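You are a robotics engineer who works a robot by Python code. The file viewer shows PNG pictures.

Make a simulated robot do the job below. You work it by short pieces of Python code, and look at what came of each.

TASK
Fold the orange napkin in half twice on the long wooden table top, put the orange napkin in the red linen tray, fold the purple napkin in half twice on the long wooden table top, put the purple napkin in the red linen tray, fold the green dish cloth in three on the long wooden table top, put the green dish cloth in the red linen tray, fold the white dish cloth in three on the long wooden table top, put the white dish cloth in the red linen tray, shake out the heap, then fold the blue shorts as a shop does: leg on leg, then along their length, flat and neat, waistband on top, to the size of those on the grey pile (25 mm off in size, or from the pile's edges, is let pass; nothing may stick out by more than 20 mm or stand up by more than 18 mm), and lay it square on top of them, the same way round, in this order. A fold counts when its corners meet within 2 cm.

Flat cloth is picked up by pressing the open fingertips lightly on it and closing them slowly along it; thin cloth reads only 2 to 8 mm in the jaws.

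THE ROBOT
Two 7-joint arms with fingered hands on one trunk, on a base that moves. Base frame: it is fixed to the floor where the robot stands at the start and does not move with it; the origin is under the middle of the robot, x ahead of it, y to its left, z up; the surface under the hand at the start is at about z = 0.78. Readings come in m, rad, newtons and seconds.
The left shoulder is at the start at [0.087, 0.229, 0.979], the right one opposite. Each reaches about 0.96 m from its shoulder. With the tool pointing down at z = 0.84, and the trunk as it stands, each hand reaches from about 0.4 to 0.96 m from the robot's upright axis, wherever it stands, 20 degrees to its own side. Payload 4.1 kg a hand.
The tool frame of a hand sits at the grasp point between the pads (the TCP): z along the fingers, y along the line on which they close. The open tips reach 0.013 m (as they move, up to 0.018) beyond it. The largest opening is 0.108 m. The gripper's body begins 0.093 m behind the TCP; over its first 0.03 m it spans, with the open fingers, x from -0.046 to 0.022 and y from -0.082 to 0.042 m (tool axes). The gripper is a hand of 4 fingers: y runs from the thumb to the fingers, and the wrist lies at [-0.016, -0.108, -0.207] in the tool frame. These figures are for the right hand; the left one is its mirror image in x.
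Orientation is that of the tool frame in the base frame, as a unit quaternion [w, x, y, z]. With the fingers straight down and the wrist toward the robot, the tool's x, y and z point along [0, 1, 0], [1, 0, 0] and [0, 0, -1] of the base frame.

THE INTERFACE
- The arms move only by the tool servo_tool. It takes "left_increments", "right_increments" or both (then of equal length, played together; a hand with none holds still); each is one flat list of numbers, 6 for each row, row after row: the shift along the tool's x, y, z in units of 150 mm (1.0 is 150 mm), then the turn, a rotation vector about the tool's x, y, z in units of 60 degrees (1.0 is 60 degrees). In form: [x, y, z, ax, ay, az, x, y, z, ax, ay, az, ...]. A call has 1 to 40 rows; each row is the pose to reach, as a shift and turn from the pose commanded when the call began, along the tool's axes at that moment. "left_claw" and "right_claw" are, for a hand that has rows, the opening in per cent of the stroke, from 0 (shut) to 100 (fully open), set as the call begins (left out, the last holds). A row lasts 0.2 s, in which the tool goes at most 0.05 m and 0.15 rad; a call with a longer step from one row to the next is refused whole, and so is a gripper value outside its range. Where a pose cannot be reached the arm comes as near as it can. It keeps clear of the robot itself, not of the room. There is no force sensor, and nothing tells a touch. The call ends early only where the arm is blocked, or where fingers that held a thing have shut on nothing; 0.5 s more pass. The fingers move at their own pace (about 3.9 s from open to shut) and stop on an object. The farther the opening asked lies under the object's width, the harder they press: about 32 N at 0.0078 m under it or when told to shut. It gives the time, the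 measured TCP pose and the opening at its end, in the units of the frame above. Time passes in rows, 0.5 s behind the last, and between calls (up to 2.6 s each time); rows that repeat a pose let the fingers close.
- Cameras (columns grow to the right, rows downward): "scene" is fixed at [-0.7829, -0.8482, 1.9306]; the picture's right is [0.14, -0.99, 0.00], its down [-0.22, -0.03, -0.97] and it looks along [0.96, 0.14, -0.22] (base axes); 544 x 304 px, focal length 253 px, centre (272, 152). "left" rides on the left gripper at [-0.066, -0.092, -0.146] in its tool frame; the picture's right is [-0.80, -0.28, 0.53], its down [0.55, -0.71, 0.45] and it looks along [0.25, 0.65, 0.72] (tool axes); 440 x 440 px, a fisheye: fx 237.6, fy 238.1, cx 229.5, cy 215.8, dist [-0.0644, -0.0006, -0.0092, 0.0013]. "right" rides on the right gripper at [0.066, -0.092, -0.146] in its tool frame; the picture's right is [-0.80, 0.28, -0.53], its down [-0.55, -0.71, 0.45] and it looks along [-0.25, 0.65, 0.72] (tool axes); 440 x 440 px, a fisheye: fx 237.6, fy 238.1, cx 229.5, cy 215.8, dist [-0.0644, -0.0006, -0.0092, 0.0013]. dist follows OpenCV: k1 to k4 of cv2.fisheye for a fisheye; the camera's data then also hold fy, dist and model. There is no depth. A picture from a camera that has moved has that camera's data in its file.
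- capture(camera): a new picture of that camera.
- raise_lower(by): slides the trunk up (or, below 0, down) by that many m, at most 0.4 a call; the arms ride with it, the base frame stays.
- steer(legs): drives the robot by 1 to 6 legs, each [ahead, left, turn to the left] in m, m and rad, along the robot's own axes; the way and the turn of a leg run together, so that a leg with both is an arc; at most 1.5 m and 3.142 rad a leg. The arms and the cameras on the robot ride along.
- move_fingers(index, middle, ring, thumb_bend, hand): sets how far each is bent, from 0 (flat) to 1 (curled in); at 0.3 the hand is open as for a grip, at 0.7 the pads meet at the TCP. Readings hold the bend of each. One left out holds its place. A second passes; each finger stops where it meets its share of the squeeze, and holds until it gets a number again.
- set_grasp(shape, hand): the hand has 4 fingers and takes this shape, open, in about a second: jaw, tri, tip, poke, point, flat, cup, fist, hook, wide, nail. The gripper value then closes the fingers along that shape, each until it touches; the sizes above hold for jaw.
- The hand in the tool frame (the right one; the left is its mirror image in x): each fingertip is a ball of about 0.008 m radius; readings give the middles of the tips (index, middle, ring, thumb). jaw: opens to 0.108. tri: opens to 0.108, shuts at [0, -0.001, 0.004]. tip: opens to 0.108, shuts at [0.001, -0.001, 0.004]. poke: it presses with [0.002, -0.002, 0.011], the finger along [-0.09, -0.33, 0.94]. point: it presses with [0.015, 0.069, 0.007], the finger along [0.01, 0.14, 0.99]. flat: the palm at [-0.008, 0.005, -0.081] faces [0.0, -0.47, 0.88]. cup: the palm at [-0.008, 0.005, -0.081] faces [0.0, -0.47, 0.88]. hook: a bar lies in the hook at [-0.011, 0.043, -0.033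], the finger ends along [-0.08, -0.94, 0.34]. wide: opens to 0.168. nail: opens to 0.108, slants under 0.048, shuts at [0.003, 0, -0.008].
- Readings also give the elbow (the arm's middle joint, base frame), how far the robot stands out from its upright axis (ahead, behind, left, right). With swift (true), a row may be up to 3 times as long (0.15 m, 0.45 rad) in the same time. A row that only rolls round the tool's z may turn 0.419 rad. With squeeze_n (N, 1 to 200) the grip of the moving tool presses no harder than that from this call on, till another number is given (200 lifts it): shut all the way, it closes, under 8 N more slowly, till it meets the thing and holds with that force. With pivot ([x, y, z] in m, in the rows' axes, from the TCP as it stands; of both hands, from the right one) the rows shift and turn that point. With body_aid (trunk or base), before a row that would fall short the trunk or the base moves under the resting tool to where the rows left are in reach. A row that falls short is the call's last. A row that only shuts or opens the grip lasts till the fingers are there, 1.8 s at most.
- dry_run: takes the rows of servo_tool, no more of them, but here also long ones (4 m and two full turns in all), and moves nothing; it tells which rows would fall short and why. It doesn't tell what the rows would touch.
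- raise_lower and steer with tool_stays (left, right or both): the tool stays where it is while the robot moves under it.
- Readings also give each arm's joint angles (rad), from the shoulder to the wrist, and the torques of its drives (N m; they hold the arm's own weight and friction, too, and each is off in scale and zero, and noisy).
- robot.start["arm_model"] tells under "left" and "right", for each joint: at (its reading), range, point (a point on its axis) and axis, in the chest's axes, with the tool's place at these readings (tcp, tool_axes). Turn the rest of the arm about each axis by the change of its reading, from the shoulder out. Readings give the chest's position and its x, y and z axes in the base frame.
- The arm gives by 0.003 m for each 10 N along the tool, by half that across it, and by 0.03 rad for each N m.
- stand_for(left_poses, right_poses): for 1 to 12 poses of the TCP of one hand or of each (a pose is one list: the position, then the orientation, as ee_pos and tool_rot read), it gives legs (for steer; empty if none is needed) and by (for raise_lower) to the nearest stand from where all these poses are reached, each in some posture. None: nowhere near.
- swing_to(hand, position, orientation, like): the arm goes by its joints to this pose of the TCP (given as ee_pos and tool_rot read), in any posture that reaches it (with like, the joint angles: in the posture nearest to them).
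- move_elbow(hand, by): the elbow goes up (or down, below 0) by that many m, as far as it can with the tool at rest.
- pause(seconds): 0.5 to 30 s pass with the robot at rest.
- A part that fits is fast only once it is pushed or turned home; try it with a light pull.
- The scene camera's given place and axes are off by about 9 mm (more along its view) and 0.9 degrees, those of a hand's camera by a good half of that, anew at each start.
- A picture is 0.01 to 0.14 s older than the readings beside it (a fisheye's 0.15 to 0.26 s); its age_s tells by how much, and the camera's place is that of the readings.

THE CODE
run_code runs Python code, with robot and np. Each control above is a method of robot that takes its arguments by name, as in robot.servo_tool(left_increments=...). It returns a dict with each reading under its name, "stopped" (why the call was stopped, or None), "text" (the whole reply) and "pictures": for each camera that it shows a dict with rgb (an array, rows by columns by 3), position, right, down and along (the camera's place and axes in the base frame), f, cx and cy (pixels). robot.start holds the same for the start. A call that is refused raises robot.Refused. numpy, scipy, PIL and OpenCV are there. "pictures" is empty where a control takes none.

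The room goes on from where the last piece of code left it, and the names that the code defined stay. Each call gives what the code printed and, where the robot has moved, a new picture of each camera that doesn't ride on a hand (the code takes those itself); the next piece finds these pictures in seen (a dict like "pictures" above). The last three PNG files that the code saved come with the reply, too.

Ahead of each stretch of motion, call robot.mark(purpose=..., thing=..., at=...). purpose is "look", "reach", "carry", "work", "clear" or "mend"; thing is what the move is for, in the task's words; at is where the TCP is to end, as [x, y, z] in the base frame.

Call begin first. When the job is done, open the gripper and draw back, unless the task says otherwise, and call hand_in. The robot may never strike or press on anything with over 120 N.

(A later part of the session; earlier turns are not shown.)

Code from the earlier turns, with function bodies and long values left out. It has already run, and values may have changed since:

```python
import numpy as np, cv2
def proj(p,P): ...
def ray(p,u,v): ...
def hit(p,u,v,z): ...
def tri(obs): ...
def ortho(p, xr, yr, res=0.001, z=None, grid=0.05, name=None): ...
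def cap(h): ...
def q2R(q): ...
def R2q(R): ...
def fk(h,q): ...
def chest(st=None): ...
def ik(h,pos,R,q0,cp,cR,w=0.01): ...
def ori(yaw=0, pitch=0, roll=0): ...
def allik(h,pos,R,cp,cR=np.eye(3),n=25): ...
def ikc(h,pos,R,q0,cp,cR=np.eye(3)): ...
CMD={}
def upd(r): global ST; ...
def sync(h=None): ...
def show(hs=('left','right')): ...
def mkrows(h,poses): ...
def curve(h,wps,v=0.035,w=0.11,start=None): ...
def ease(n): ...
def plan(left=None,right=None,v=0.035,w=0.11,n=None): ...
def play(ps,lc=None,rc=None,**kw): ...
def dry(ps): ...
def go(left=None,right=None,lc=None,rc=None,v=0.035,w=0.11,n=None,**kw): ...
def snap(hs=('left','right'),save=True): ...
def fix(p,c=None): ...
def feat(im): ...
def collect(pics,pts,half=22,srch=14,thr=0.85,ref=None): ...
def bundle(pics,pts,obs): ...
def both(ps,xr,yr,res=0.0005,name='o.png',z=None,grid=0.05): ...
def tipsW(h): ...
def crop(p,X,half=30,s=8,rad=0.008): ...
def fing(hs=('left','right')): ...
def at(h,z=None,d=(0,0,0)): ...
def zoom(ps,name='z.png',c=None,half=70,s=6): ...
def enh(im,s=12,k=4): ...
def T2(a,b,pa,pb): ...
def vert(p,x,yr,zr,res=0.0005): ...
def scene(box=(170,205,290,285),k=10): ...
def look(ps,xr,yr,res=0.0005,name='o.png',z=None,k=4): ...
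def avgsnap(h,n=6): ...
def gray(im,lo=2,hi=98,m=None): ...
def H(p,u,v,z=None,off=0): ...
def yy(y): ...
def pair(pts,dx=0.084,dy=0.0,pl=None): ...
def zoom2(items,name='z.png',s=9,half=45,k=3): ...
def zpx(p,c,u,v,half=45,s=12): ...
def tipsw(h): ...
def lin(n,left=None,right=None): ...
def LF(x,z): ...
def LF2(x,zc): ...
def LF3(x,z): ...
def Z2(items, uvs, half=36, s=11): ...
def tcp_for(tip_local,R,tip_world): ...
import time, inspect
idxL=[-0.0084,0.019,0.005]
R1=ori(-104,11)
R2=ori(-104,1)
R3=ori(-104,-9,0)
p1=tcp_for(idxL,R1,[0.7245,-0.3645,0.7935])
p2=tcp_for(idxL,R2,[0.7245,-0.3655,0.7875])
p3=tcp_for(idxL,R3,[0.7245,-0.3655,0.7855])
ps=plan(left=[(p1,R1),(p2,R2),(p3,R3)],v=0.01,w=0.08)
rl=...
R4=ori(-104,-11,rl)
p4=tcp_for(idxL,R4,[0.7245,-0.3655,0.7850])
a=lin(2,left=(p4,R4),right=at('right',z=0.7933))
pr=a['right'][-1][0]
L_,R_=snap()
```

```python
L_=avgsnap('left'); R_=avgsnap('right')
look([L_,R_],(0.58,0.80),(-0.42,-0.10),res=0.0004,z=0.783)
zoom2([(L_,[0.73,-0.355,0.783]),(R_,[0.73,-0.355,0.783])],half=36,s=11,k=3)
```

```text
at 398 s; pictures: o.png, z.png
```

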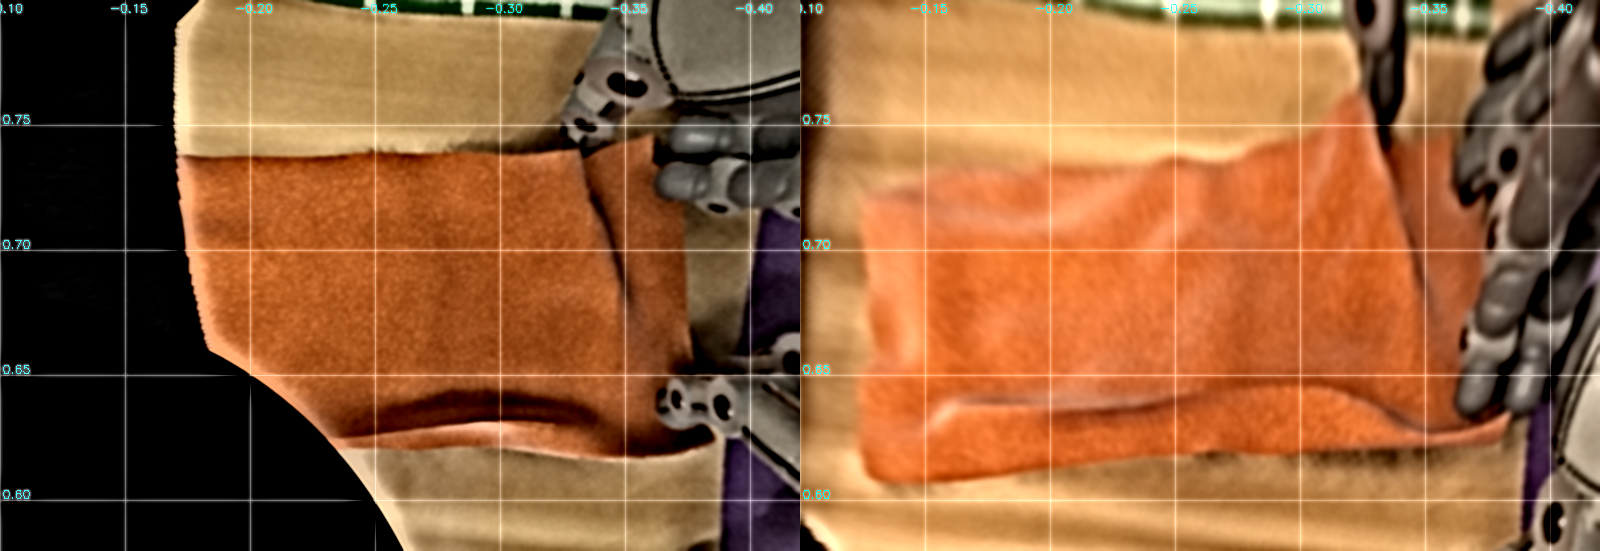

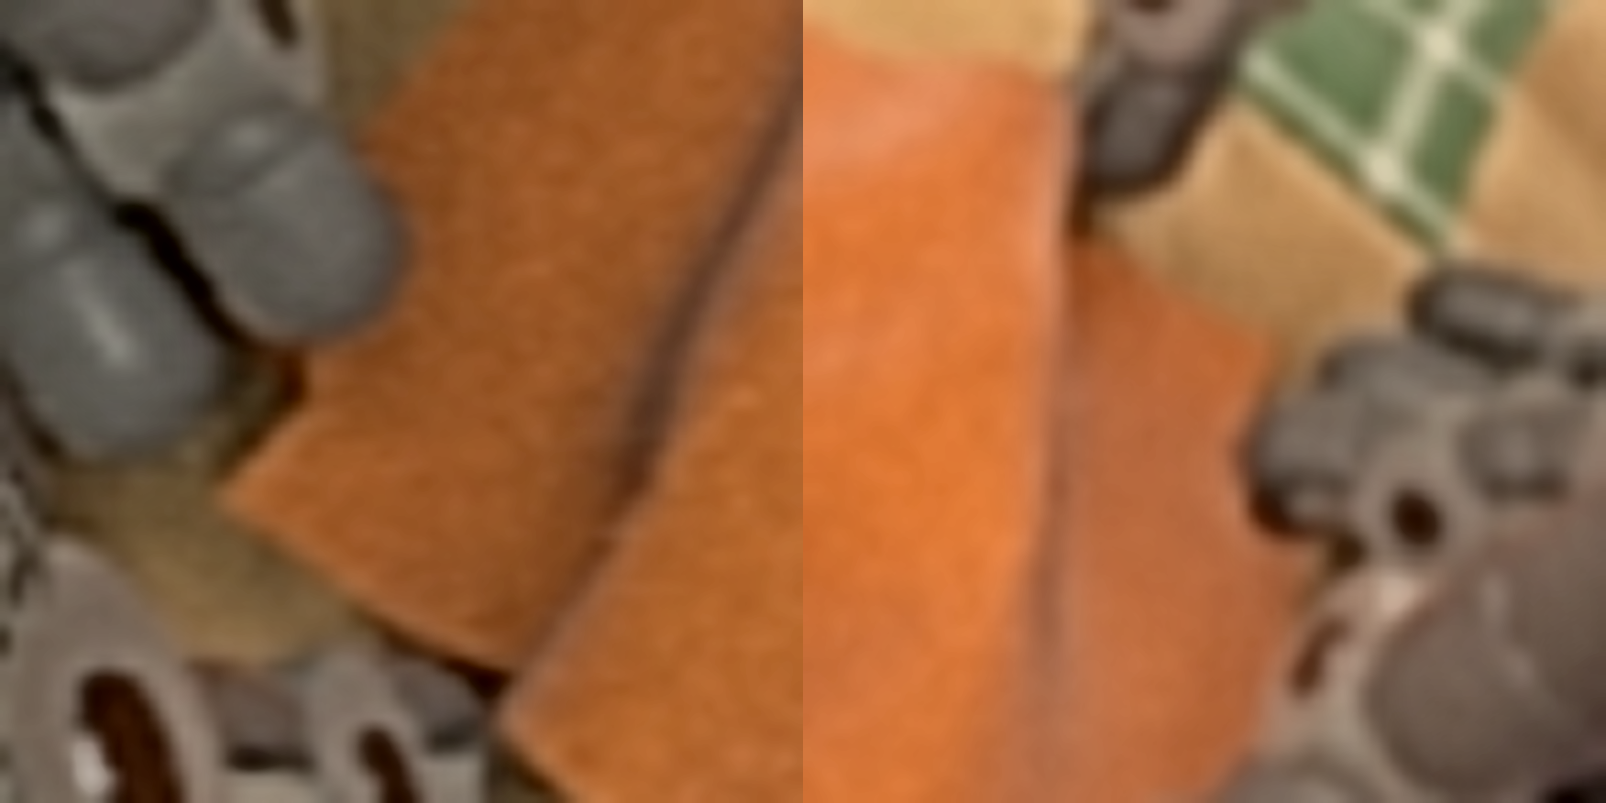

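```python
robot.mark(purpose='mend',thing='orange napkin',at=[0.591,-0.379,0.7937])
play(lin(3,right=at('right',z=0.7937,d=(-0.012,-0.001,0)))); show(); print(tipsw('right'))
L_=avgsnap('left'); R_=avgsnap('right')
look([L_,R_],(0.58,0.80),(-0.42,-0.10),res=0.0004,z=0.783)
zoom2([(L_,[0.68,-0.345,0.783]),(R_,[0.66,-0.345,0.783])],half=80,s=5,k=3)
```

```text
left pos [0.7372, -0.351, 0.7972] err [ 0.0007 -0.0006  0.0031] [-0.009  0.009  0.002] w 0.0228 q [ 1.3   0.39 -1.28  1.06  1.75 -1.11 -1.04] el [0.483, -0.085, 1.099]
right pos [0.5898, -0.3754, 0.7947] err [-0.0013  0.0043  0.001 ] [-0.012  0.002 -0.023] w 0.0541 q [ 0.84  0.52 -1.24  2.01  0.32 -1.64  1.52] el [0.396, -0.713, 0.96]
[[ 0.6246 -0.3671  0.7902]
 [ 0.6242 -0.3861  0.79  ]
 [ 0.6246 -0.4047  0.7937]
 [ 0.5542 -0.3775  0.7914]]
at 399 s; pictures: scene, o.png, z.png
```

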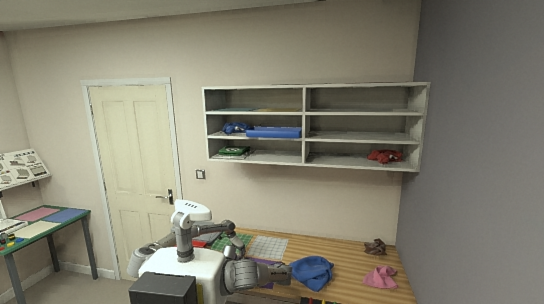

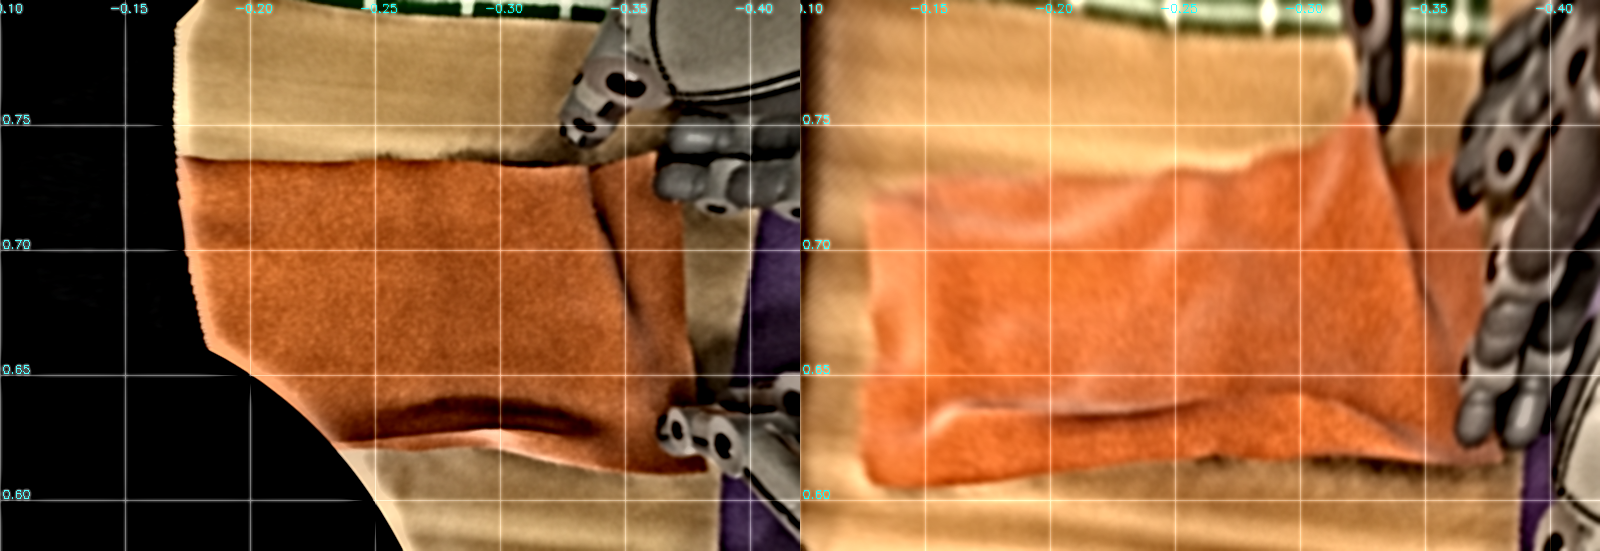

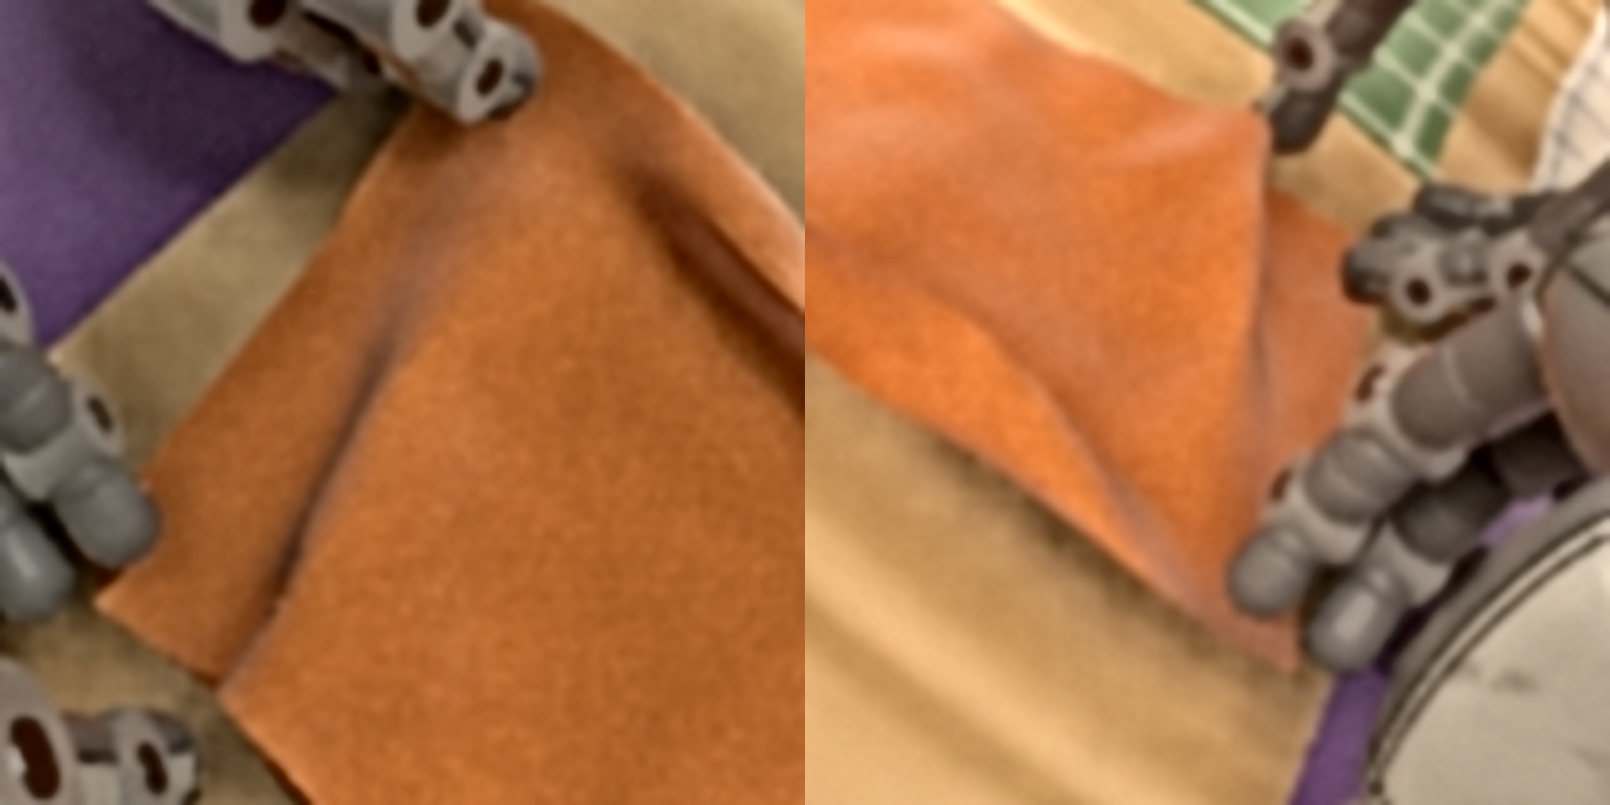

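```python
Lw=[(at('left',z=0.812,d=(0.003,-0.004,0)),CMD['left'][1]),([0.742,-0.315,0.86],ori(-95,0))]
Rw=[(at('right',z=0.812),CMD['right'][1]),([0.612,-0.335,0.86],ori(50,0))]
ps=plan(left=Lw,right=Rw,v=0.025)
d=dry(ps)
robot.mark(purpose='reach',thing='orange napkin',at=[0.635,-0.253,0.79])
play(ps,lc=36,rc=36) if False else None
print(len(ps['left']))
```

```text
every row is in reach
left fingertips at the last pose, as now bent (base frame): [[0.732, -0.334, 0.856], [0.751, -0.335, 0.856], [0.769, -0.337, 0.859], [0.745, -0.294, 0.856]]
right fingertips at the last pose, as now bent (base frame): [[0.628, -0.299, 0.857], [0.642, -0.312, 0.857], [0.656, -0.323, 0.86], [0.591, -0.359, 0.858]]
11
at 399 s; pictures: scene
```

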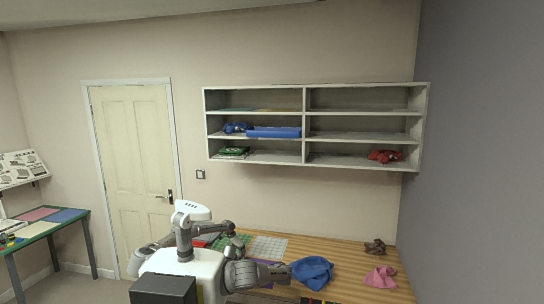

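```python
play(ps); show()
L_=avgsnap('left'); R_=avgsnap('right'); snap()
look([L_,R_],(0.58,0.80),(-0.42,-0.10),res=0.0004,z=0.783)
zoom2([(L_,[0.73,-0.36,0.783]),(R_,[0.73,-0.36,0.783])],half=36,s=11,k=3)
```

```text
left pos [0.7424, -0.3152, 0.8598] err [ 0.0004 -0.0002 -0.0002] [-0.004  0.002  0.001] w 0.0228 q [ 1.28  0.55 -1.13  1.17  1.87 -1.13 -0.95] el [0.4759, -0.024, 1.113]
right pos [0.612, -0.3303, 0.8605] err [0.     0.0047 0.0005] [-0.006  0.002 -0.021] w 0.0537 q [ 1.05  0.67 -1.22  2.    0.78 -1.09  0.74] el [0.433, -0.743, 1.049]
at 402 s; pictures: scene, cams.png, o.png, z.png
```

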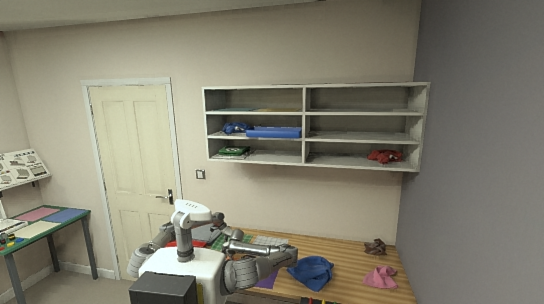

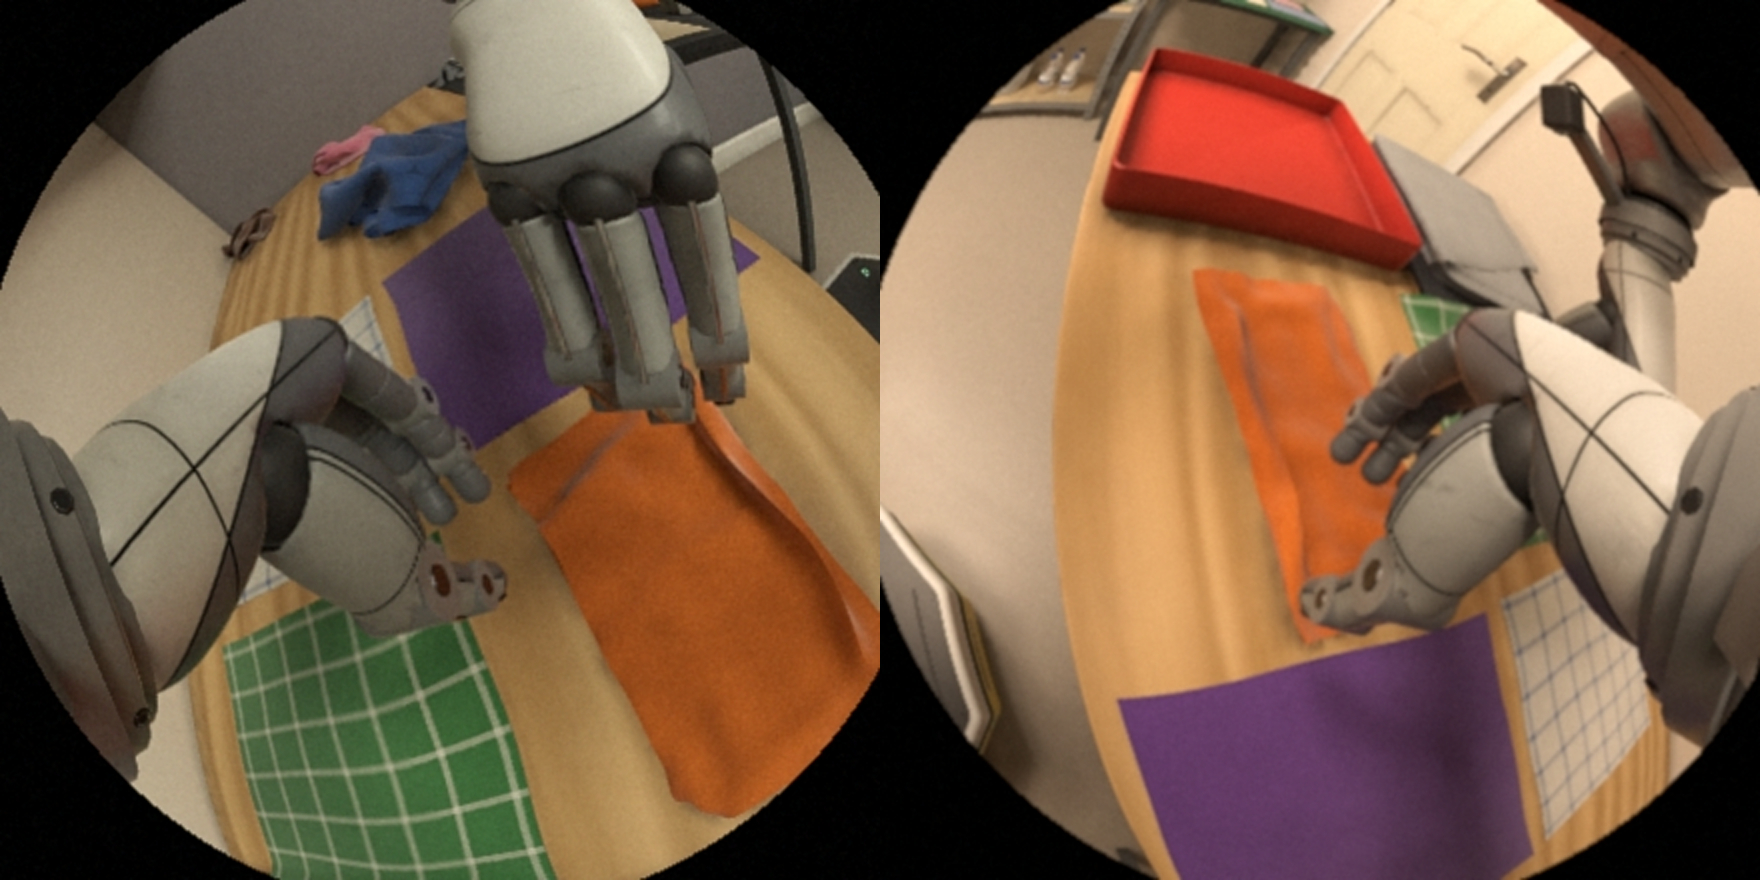

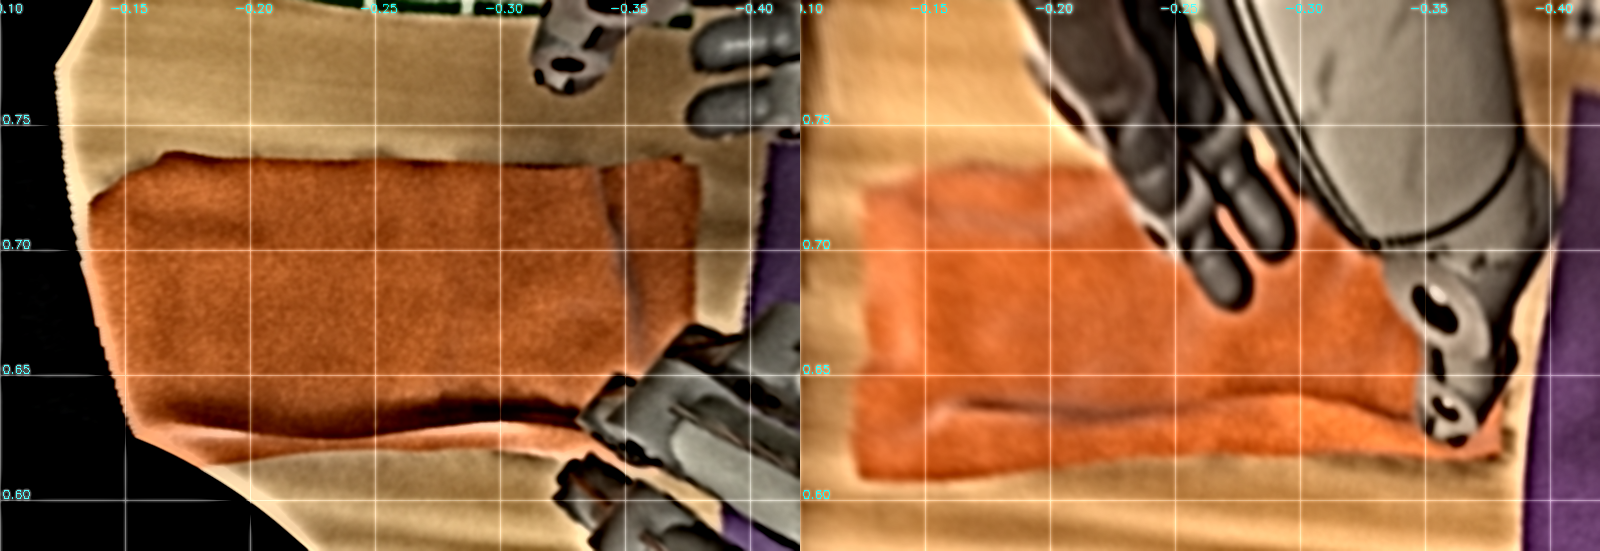

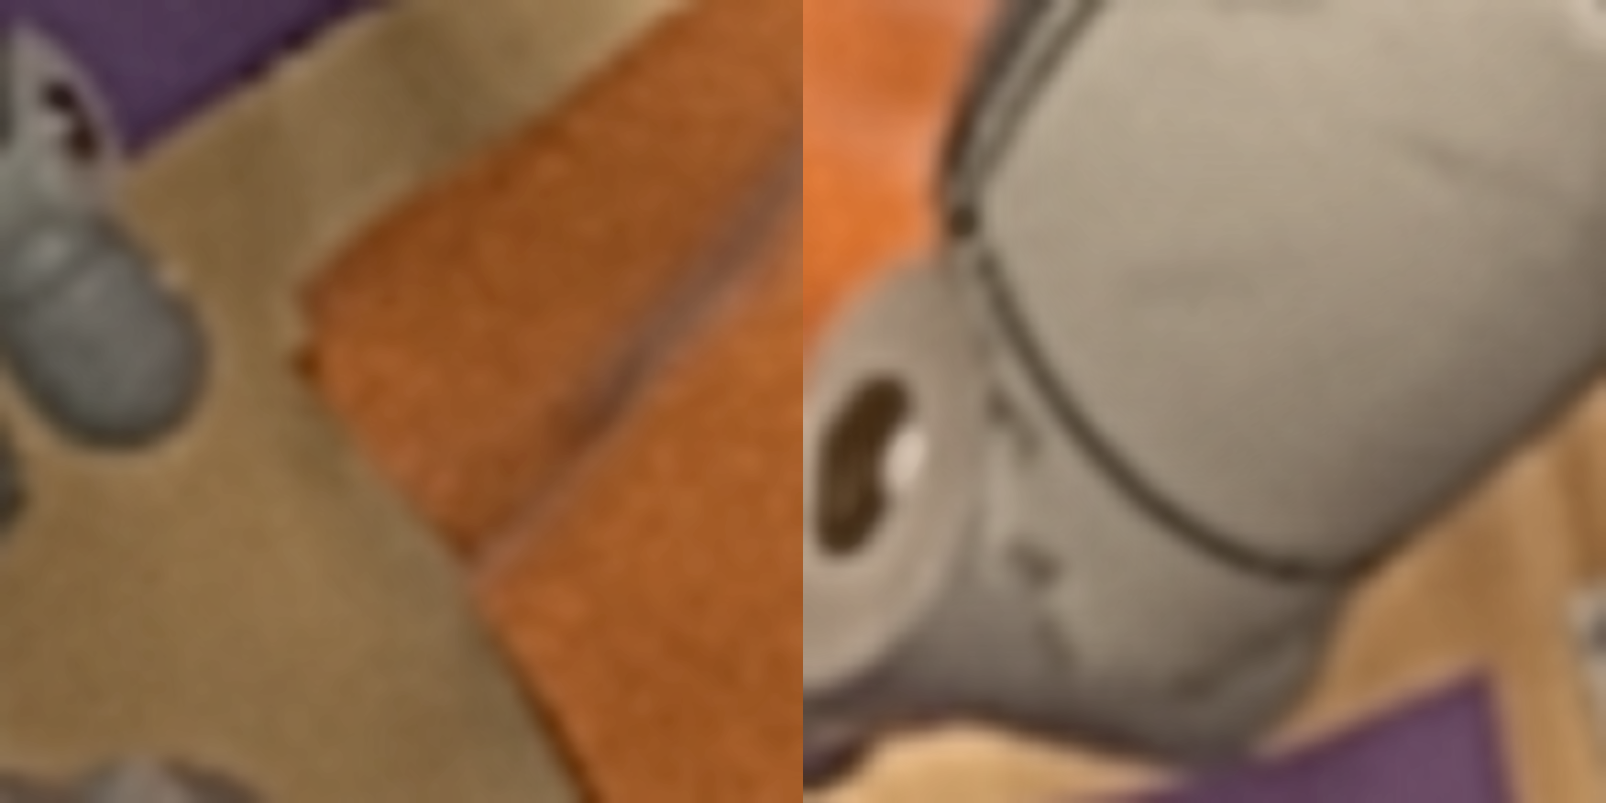

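```python
sync()
it=[(L_,[0.722,-0.135,0.785]),(R_,[0.722,-0.135,0.785])]
zoom2(it,half=36,s=11,k=3)
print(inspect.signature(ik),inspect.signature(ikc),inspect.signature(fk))
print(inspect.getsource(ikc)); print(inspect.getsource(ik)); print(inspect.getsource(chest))
```

```text
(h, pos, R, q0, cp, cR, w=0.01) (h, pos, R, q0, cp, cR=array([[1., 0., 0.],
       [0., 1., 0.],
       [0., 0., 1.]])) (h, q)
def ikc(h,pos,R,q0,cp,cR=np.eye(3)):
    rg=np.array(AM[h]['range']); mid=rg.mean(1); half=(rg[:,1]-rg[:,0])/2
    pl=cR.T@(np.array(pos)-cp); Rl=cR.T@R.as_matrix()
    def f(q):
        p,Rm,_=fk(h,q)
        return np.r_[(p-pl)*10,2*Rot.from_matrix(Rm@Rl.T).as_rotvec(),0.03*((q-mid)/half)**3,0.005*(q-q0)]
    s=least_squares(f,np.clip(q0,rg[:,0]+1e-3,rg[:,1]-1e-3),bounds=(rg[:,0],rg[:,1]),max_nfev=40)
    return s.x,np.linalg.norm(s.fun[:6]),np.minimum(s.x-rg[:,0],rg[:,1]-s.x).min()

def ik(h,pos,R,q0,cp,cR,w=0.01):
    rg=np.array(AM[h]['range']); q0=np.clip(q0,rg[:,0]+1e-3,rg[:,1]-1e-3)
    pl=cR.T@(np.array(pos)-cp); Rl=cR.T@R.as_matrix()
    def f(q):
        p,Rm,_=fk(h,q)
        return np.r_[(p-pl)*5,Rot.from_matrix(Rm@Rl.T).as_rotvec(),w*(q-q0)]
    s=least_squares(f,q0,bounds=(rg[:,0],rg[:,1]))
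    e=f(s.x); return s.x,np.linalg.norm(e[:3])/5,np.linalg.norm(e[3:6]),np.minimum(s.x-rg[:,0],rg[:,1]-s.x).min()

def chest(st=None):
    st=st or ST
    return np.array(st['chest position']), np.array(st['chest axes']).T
at 402 s; pictures: z.png
```

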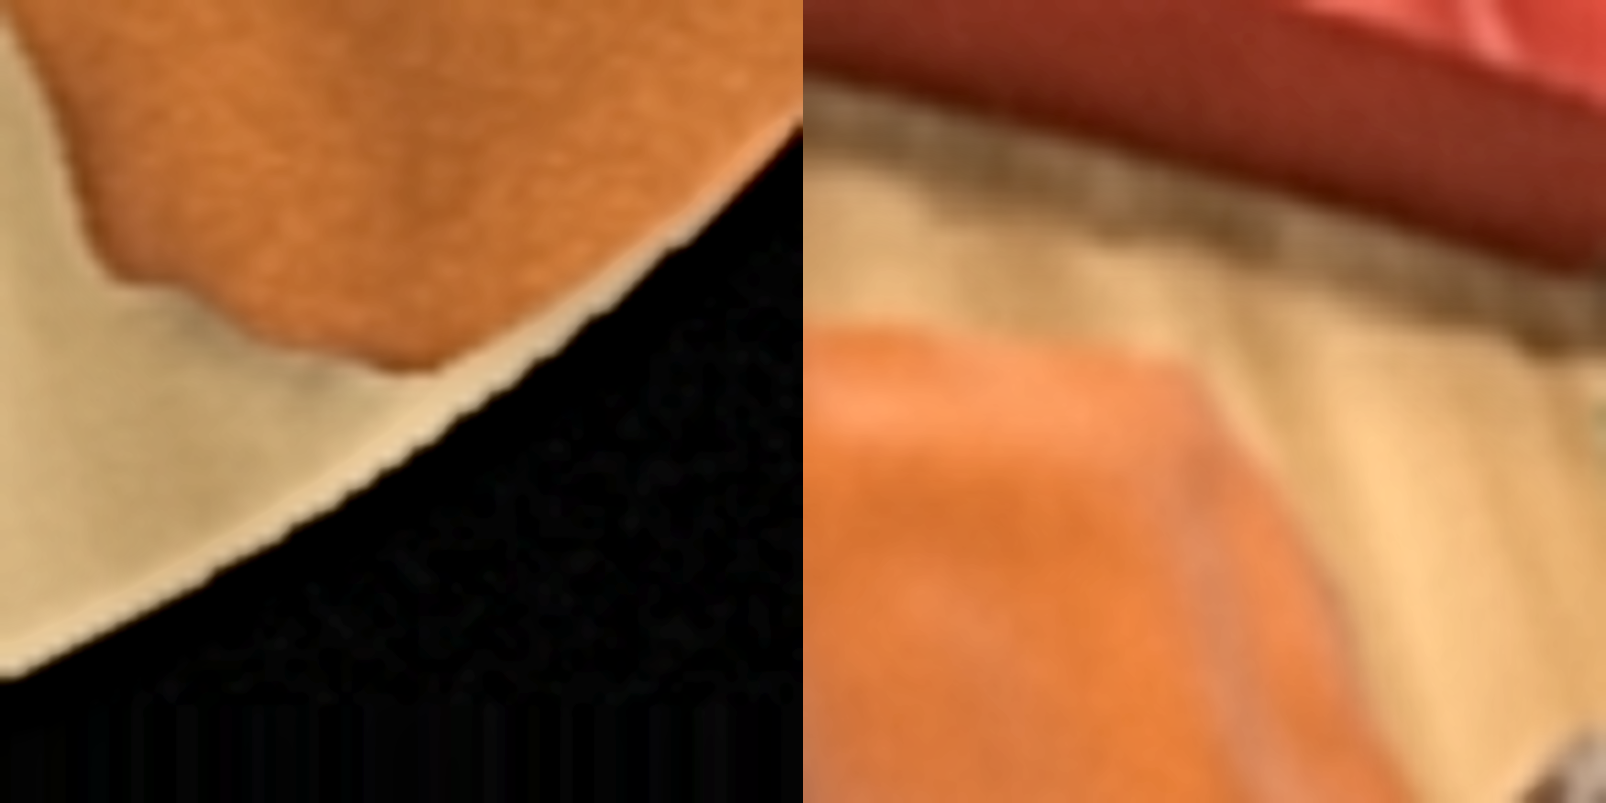

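```python
Z2(it,[(420,373),(1185,360)])
PL=np.array([0.717,-0.2545]); PR=np.array([0.636,-0.2580])
def fold2_paths(PL,PR,y0,y1,ztop=0.932):
    dx=PL[0]-PR[0]; dy=PL[1]-PR[1]
    up=pair([(PR[0],PR[1]-0.01,0.85,0),(PR[0],PR[1]-0.06,0.91,-10),(PR[0],y0,ztop,-22)],dx=dx,dy=dy)
    dn=pair([(PR[0],y0+0.06,ztop-0.028,-25),(PR[0],y0+0.12,ztop-0.075,-25),(PR[0],y1,0.803,-25)],dx=dx,dy=dy)
    return up,dn
up,dn=fold2_paths(PL,PR,-0.38,-0.21)
Lp=[([PL[0],PL[1],0.82],ori(-88,0.8)),([PL[0],PL[1],0.79],ori(-88,0.8))]+up['left']+dn['left']
Rp=[([PR[0],PR[1],0.82],ori(92,0.8)),([PR[0],PR[1],0.79],ori(92,0.8))]+up['right']+dn['right']
d=dry({'left':[(np.array(p),R) for p,R in Lp],'right':[(np.array(p),R) for p,R in Rp]})
```

```text
[ 0.7166 -0.1366  0.7913] [0.0034 0.0034]
every row is in reach
left fingertips at the last pose, as now bent (base frame): [[0.708, -0.226, 0.809], [0.727, -0.226, 0.808], [0.745, -0.224, 0.811], [0.718, -0.189, 0.791]]
right fingertips at the last pose, as now bent (base frame): [[0.627, -0.182, 0.785], [0.646, -0.181, 0.786], [0.664, -0.179, 0.788], [0.639, -0.244, 0.815]]
at 402 s; pictures: scene
```

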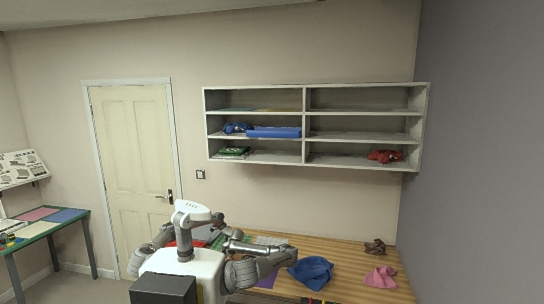

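```python
def face(pts,sep=0.081):
    L=[];R=[]
    for x,y,z,psi,p in pts:
        e=np.array([np.cos(np.radians(psi)),np.sin(np.radians(psi)),0])*sep/2; c=np.array([x,y,z])
        L.append((c+e,ori(-90+psi,0.8-p))); R.append((c-e,ori(90+psi,0.8+p)))
    return dict(left=L,right=R)
C2=(0.6765,-0.2558)
robot.mark(purpose='reach',thing='orange napkin',at=[0.636,-0.258,0.79])
go(**face([(C2[0],C2[1]-0.004,0.83,2.5,0),(C2[0],C2[1],0.808,2.5,0)]),lc=36,rc=36); show(); fing()
L_=avgsnap('left'); R_=avgsnap('right'); snap()
look([L_,R_],(0.58,0.80),(-0.42,-0.10),res=0.0004,z=0.783)
print(tipsw('left'),tipsw('right'))
```

```text
left pos [0.7162, -0.2525, 0.808] err [-0.0008  0.0015  0.    ] [ 0.006  0.004 -0.004] w 0.0374 q [ 1.15  0.71 -1.18  1.37  1.82 -0.98 -0.84] el [0.445, 0.045, 1.089]
right pos [0.6361, -0.2583, 0.8086] err [ 0.0001 -0.0007  0.0006] [-0.004  0.004 -0.004] w 0.0394 q [ 1.2   0.46 -1.27  1.53  1.53 -0.87 -0.43] el [0.47, -0.656, 1.07]
left w 0.0374 bend [0.56, 0.56, 0.55, 0.57] tips [[-0.0084, 0.0275, 0.0039], [0.0097, 0.0269, 0.004], [0.0282, 0.0275, 0.0017], [0.0024, -0.0279, 0.0023]] tq [26.24, 7.85, 9.42, 2.12, -0.21, 0.61, 0.19]
right w 0.0394 bend [0.56, 0.56, 0.56, 0.54] tips [[0.0095, 0.0275, 0.0044], [-0.0095, 0.0272, 0.0041], [-0.0285, 0.0279, 0.0007], [-0.0022, -0.0268, 0.0027]] tq [27.66, 4.1, 10.83, 7.07, -0.99, 0.61, -0.06]
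[[ 0.7089 -0.2803  0.8044]
 [ 0.727  -0.279   0.8042]
 [ 0.7455 -0.2789  0.8064]
 [ 0.7175 -0.2245  0.8055]] [[ 0.6255 -0.2312  0.8045]
 [ 0.6445 -0.2307  0.8047]
 [ 0.6635 -0.2293  0.8081]
 [ 0.6394 -0.285   0.8056]]
at 405 s; pictures: scene, cams.png, o.png
```

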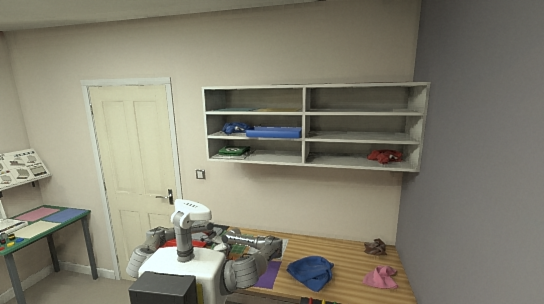

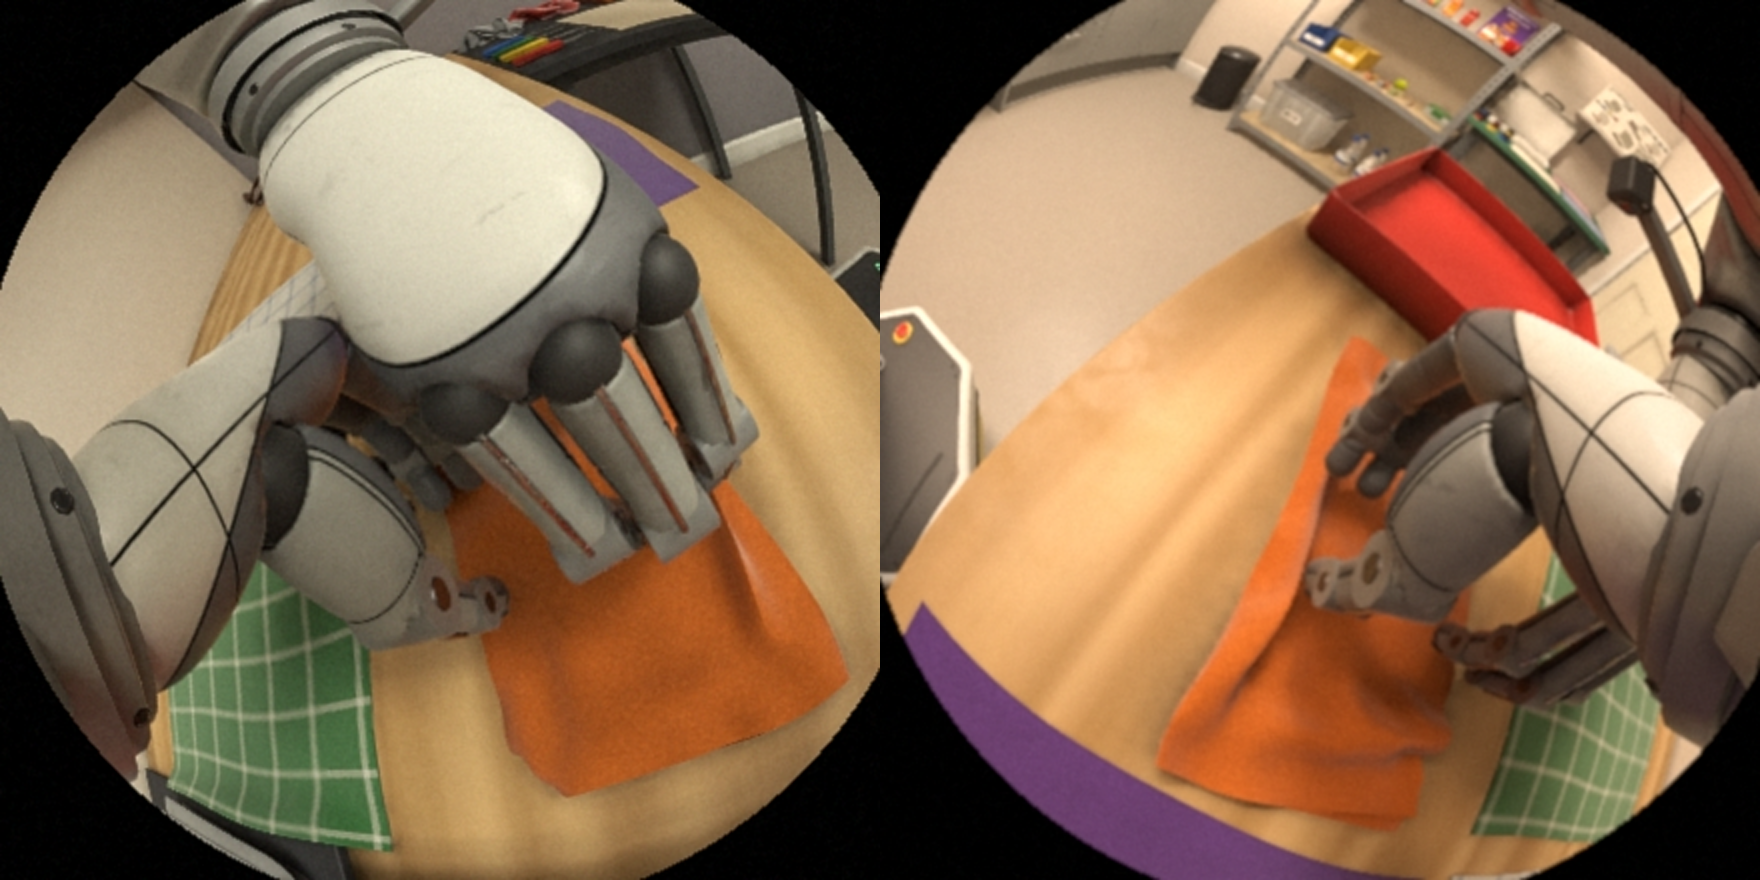

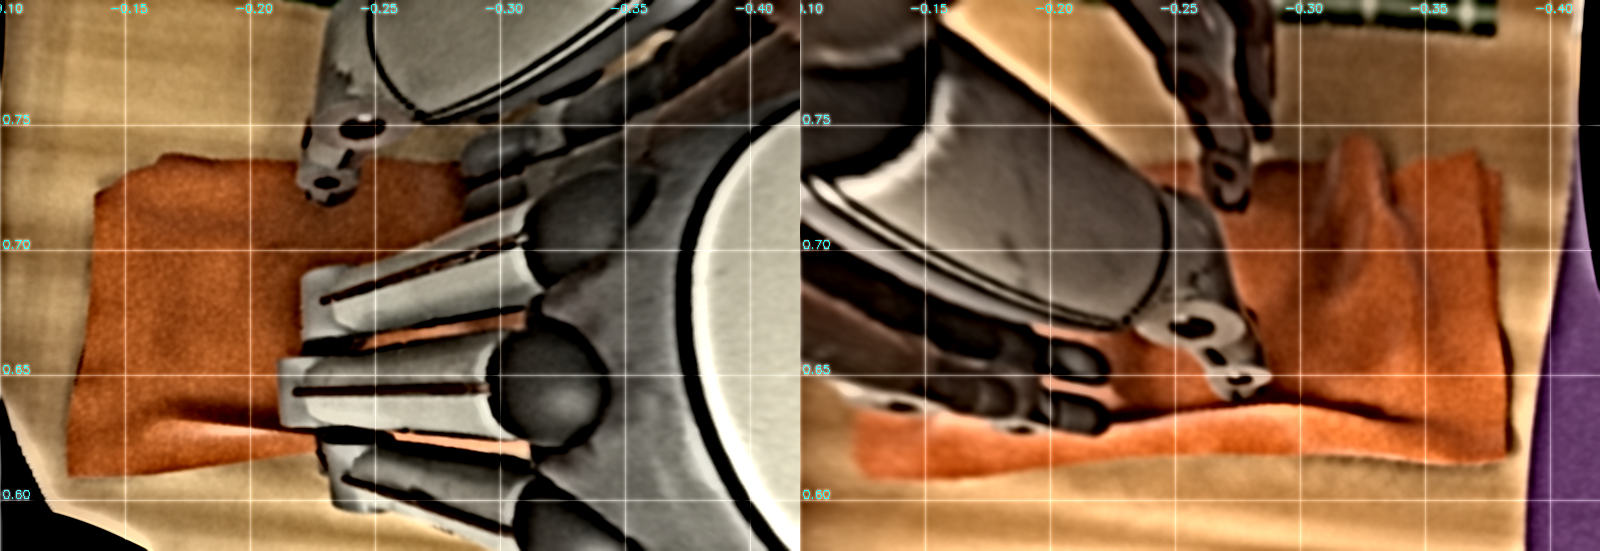

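```python
a=lin(3,left=at('left',z=0.7898,d=(0,-0.0022,0)),right=at('right',z=0.7895,d=(0.0005,0.0012,0)))
play(a); show()
robot.mark(purpose='work',thing='orange napkin',at=[0.636,-0.21,0.803])
play(lin(8,left=at('left'),right=at('right')),lc=0,rc=0,squeeze_n=20); show(); fing()
L_=avgsnap('left'); R_=avgsnap('right'); snap()
look([L_,R_],(0.58,0.80),(-0.42,-0.10),res=0.0004,z=0.783)
```

```text
left pos [0.7162, -0.2551, 0.7937] err [-0.0008  0.0011  0.0039] [ 0.008  0.    -0.004] w 0.0381 q [ 1.13  0.69 -1.18  1.34  1.8  -0.97 -0.86] el [0.445, 0.039, 1.08]
right pos [0.6364, -0.257, 0.7933] err [-0.0001 -0.0006  0.0038] [-0.002  0.002 -0.004] w 0.0401 q [ 1.18  0.44 -1.28  1.5   1.53 -0.86 -0.46] el [0.467, -0.65, 1.061]
left pos [0.7163, -0.2552, 0.7943] err [-0.0007  0.001   0.0045] [0.002 0.    0.004] w 0.0 q [ 1.13  0.69 -1.18  1.35  1.8  -0.96 -0.85] el [0.444, 0.041, 1.08]
right pos [0.6376, -0.257, 0.7939] err [ 0.0011 -0.0006  0.0044] [-0.002 -0.002 -0.004] w 0.0 q [ 1.18  0.44 -1.28  1.5   1.53 -0.86 -0.46] el [0.468, -0.65, 1.061]
left w 0.0 bend [0.68, 0.71, 0.71, 0.7] tips [[-0.002, 0.0076, 0.0051], [0.0106, 0.0038, 0.0039], [0.0273, 0.0011, 0.0012], [-0.0011, -0.0093, 0.0043]] tq [22.54, 6.4, 7.36, 1.11, -0.73, 0.54, -0.1]
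right w 0.0 bend [0.71, 0.71, 0.72, 0.66] tips [[0.0052, 0.0023, 0.0039], [-0.008, 0.0006, 0.0042], [-0.0276, 0.0005, 0.0001], [0.0005, -0.0127, 0.0028]] tq [22.53, 2.14, 7.47, 6.8, 0.11, -0.3, -0.03]
at 410 s; pictures: scene, cams.png, o.png
```

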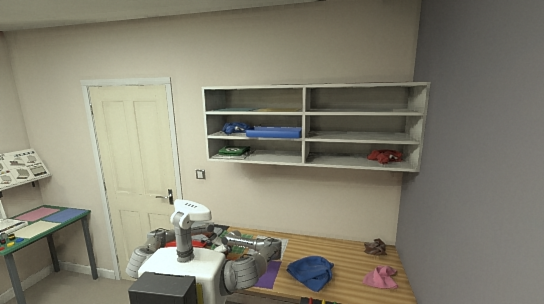

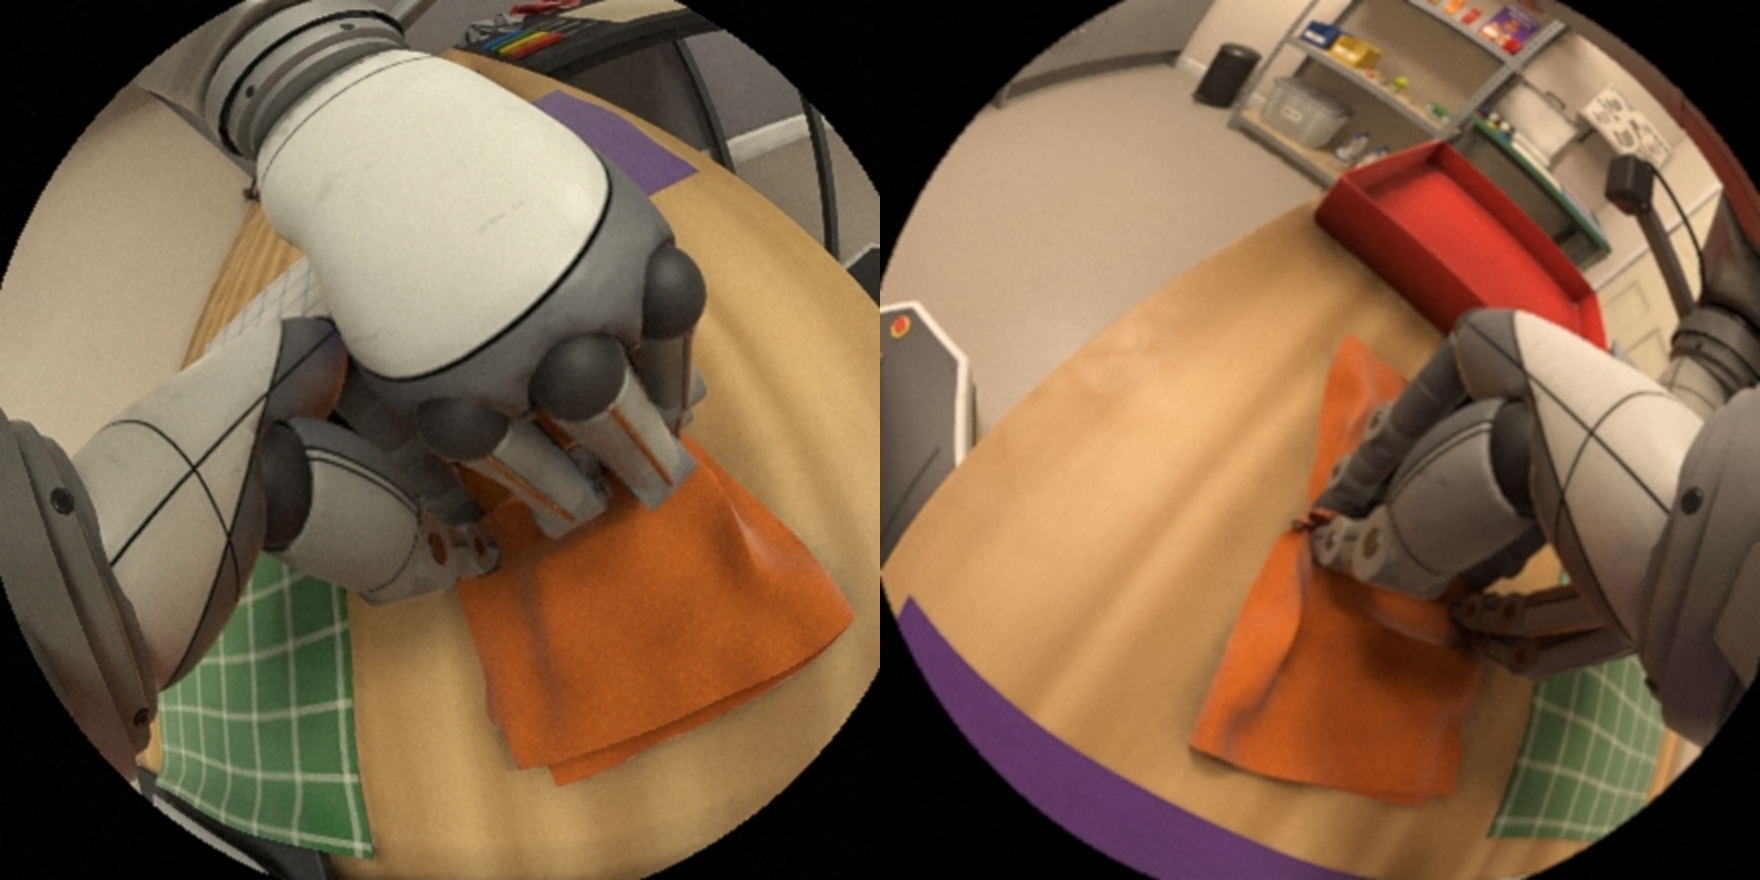

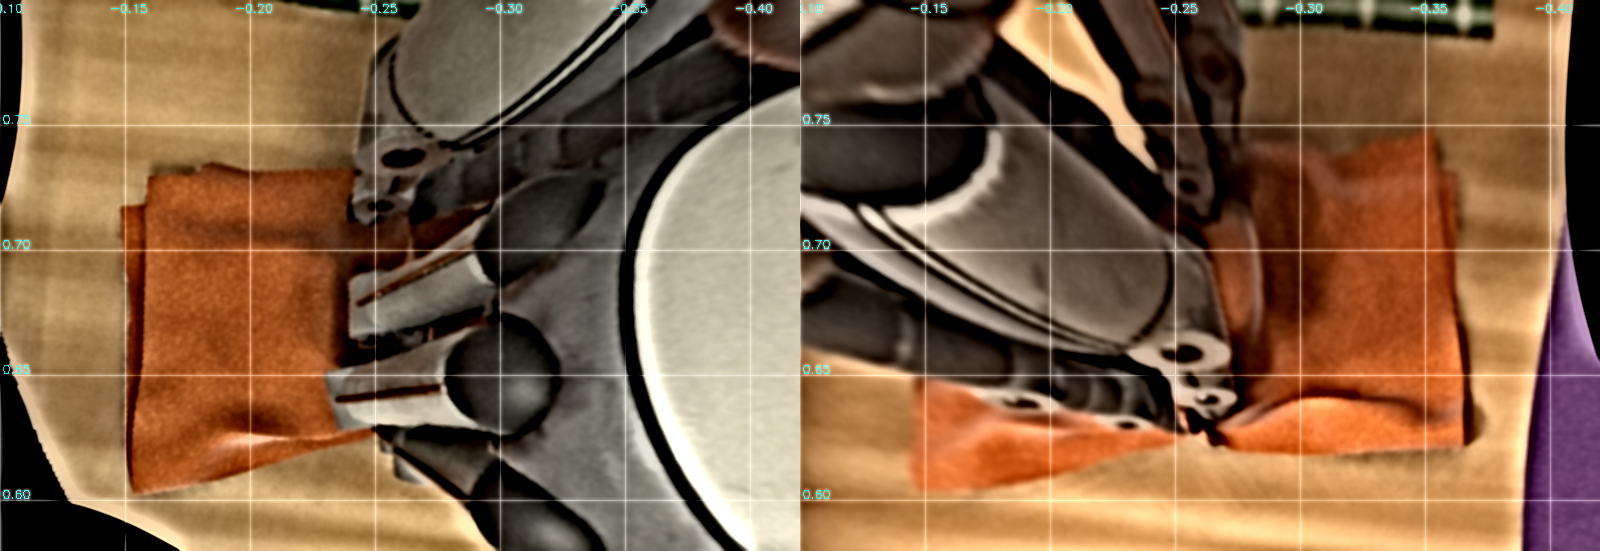

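```python
cx=(CMD['left'][0][0]+CMD['right'][0][0])/2; sep=0.0815
ps=plan(**face([(cx,-0.258,0.84,1.4,0),(cx,-0.30,0.905,1,-8),(cx,-0.38,0.935,0,-22)],sep),v=0.03)
play(ps); show(); fing()
L_=avgsnap('left'); R_=avgsnap('right'); snap()
zoom2([(L_,[0.69,-0.38,0.85]),(R_,[0.69,-0.38,0.85])],half=80,s=5,k=3)
```

```text
left pos [0.7173, -0.3795, 0.9353] err [-0.0002  0.0005  0.0003] [0.001 0.004 0.001] w 0.0 q [ 1.19  0.63 -0.97  1.39  2.03 -0.92 -0.88] el [0.46, 0.015, 1.097]
right pos [0.6369, -0.3812, 0.9362] err [ 0.0009 -0.0012  0.0012] [-0.002  0.001 -0.006] w 0.0 q [ 1.45  0.68 -1.29  1.73  1.63 -1.26 -0.24] el [0.476, -0.705, 1.19]
left w 0.0 bend [0.68, 0.71, 0.71, 0.7] tips [[-0.002, 0.0076, 0.0051], [0.0106, 0.0038, 0.0039], [0.0273, 0.0011, 0.0012], [-0.0011, -0.0093, 0.0043]] tq [26.49, 6.96, 10.12, 2.86, -0.24, 0.88, -0.02]
right w 0.0 bend [0.7, 0.72, 0.72, 0.68] tips [[0.0117, 0.0011, 0.0043], [-0.0123, -0.0015, 0.0041], [-0.0276, 0.0005, 0.0001], [0.0013, -0.0109, 0.0026]] tq [28.64, 5.3, 10.93, 4.12, -0.88, 0.0, 0.0]
at 414 s; pictures: scene, cams.png, z.png
```

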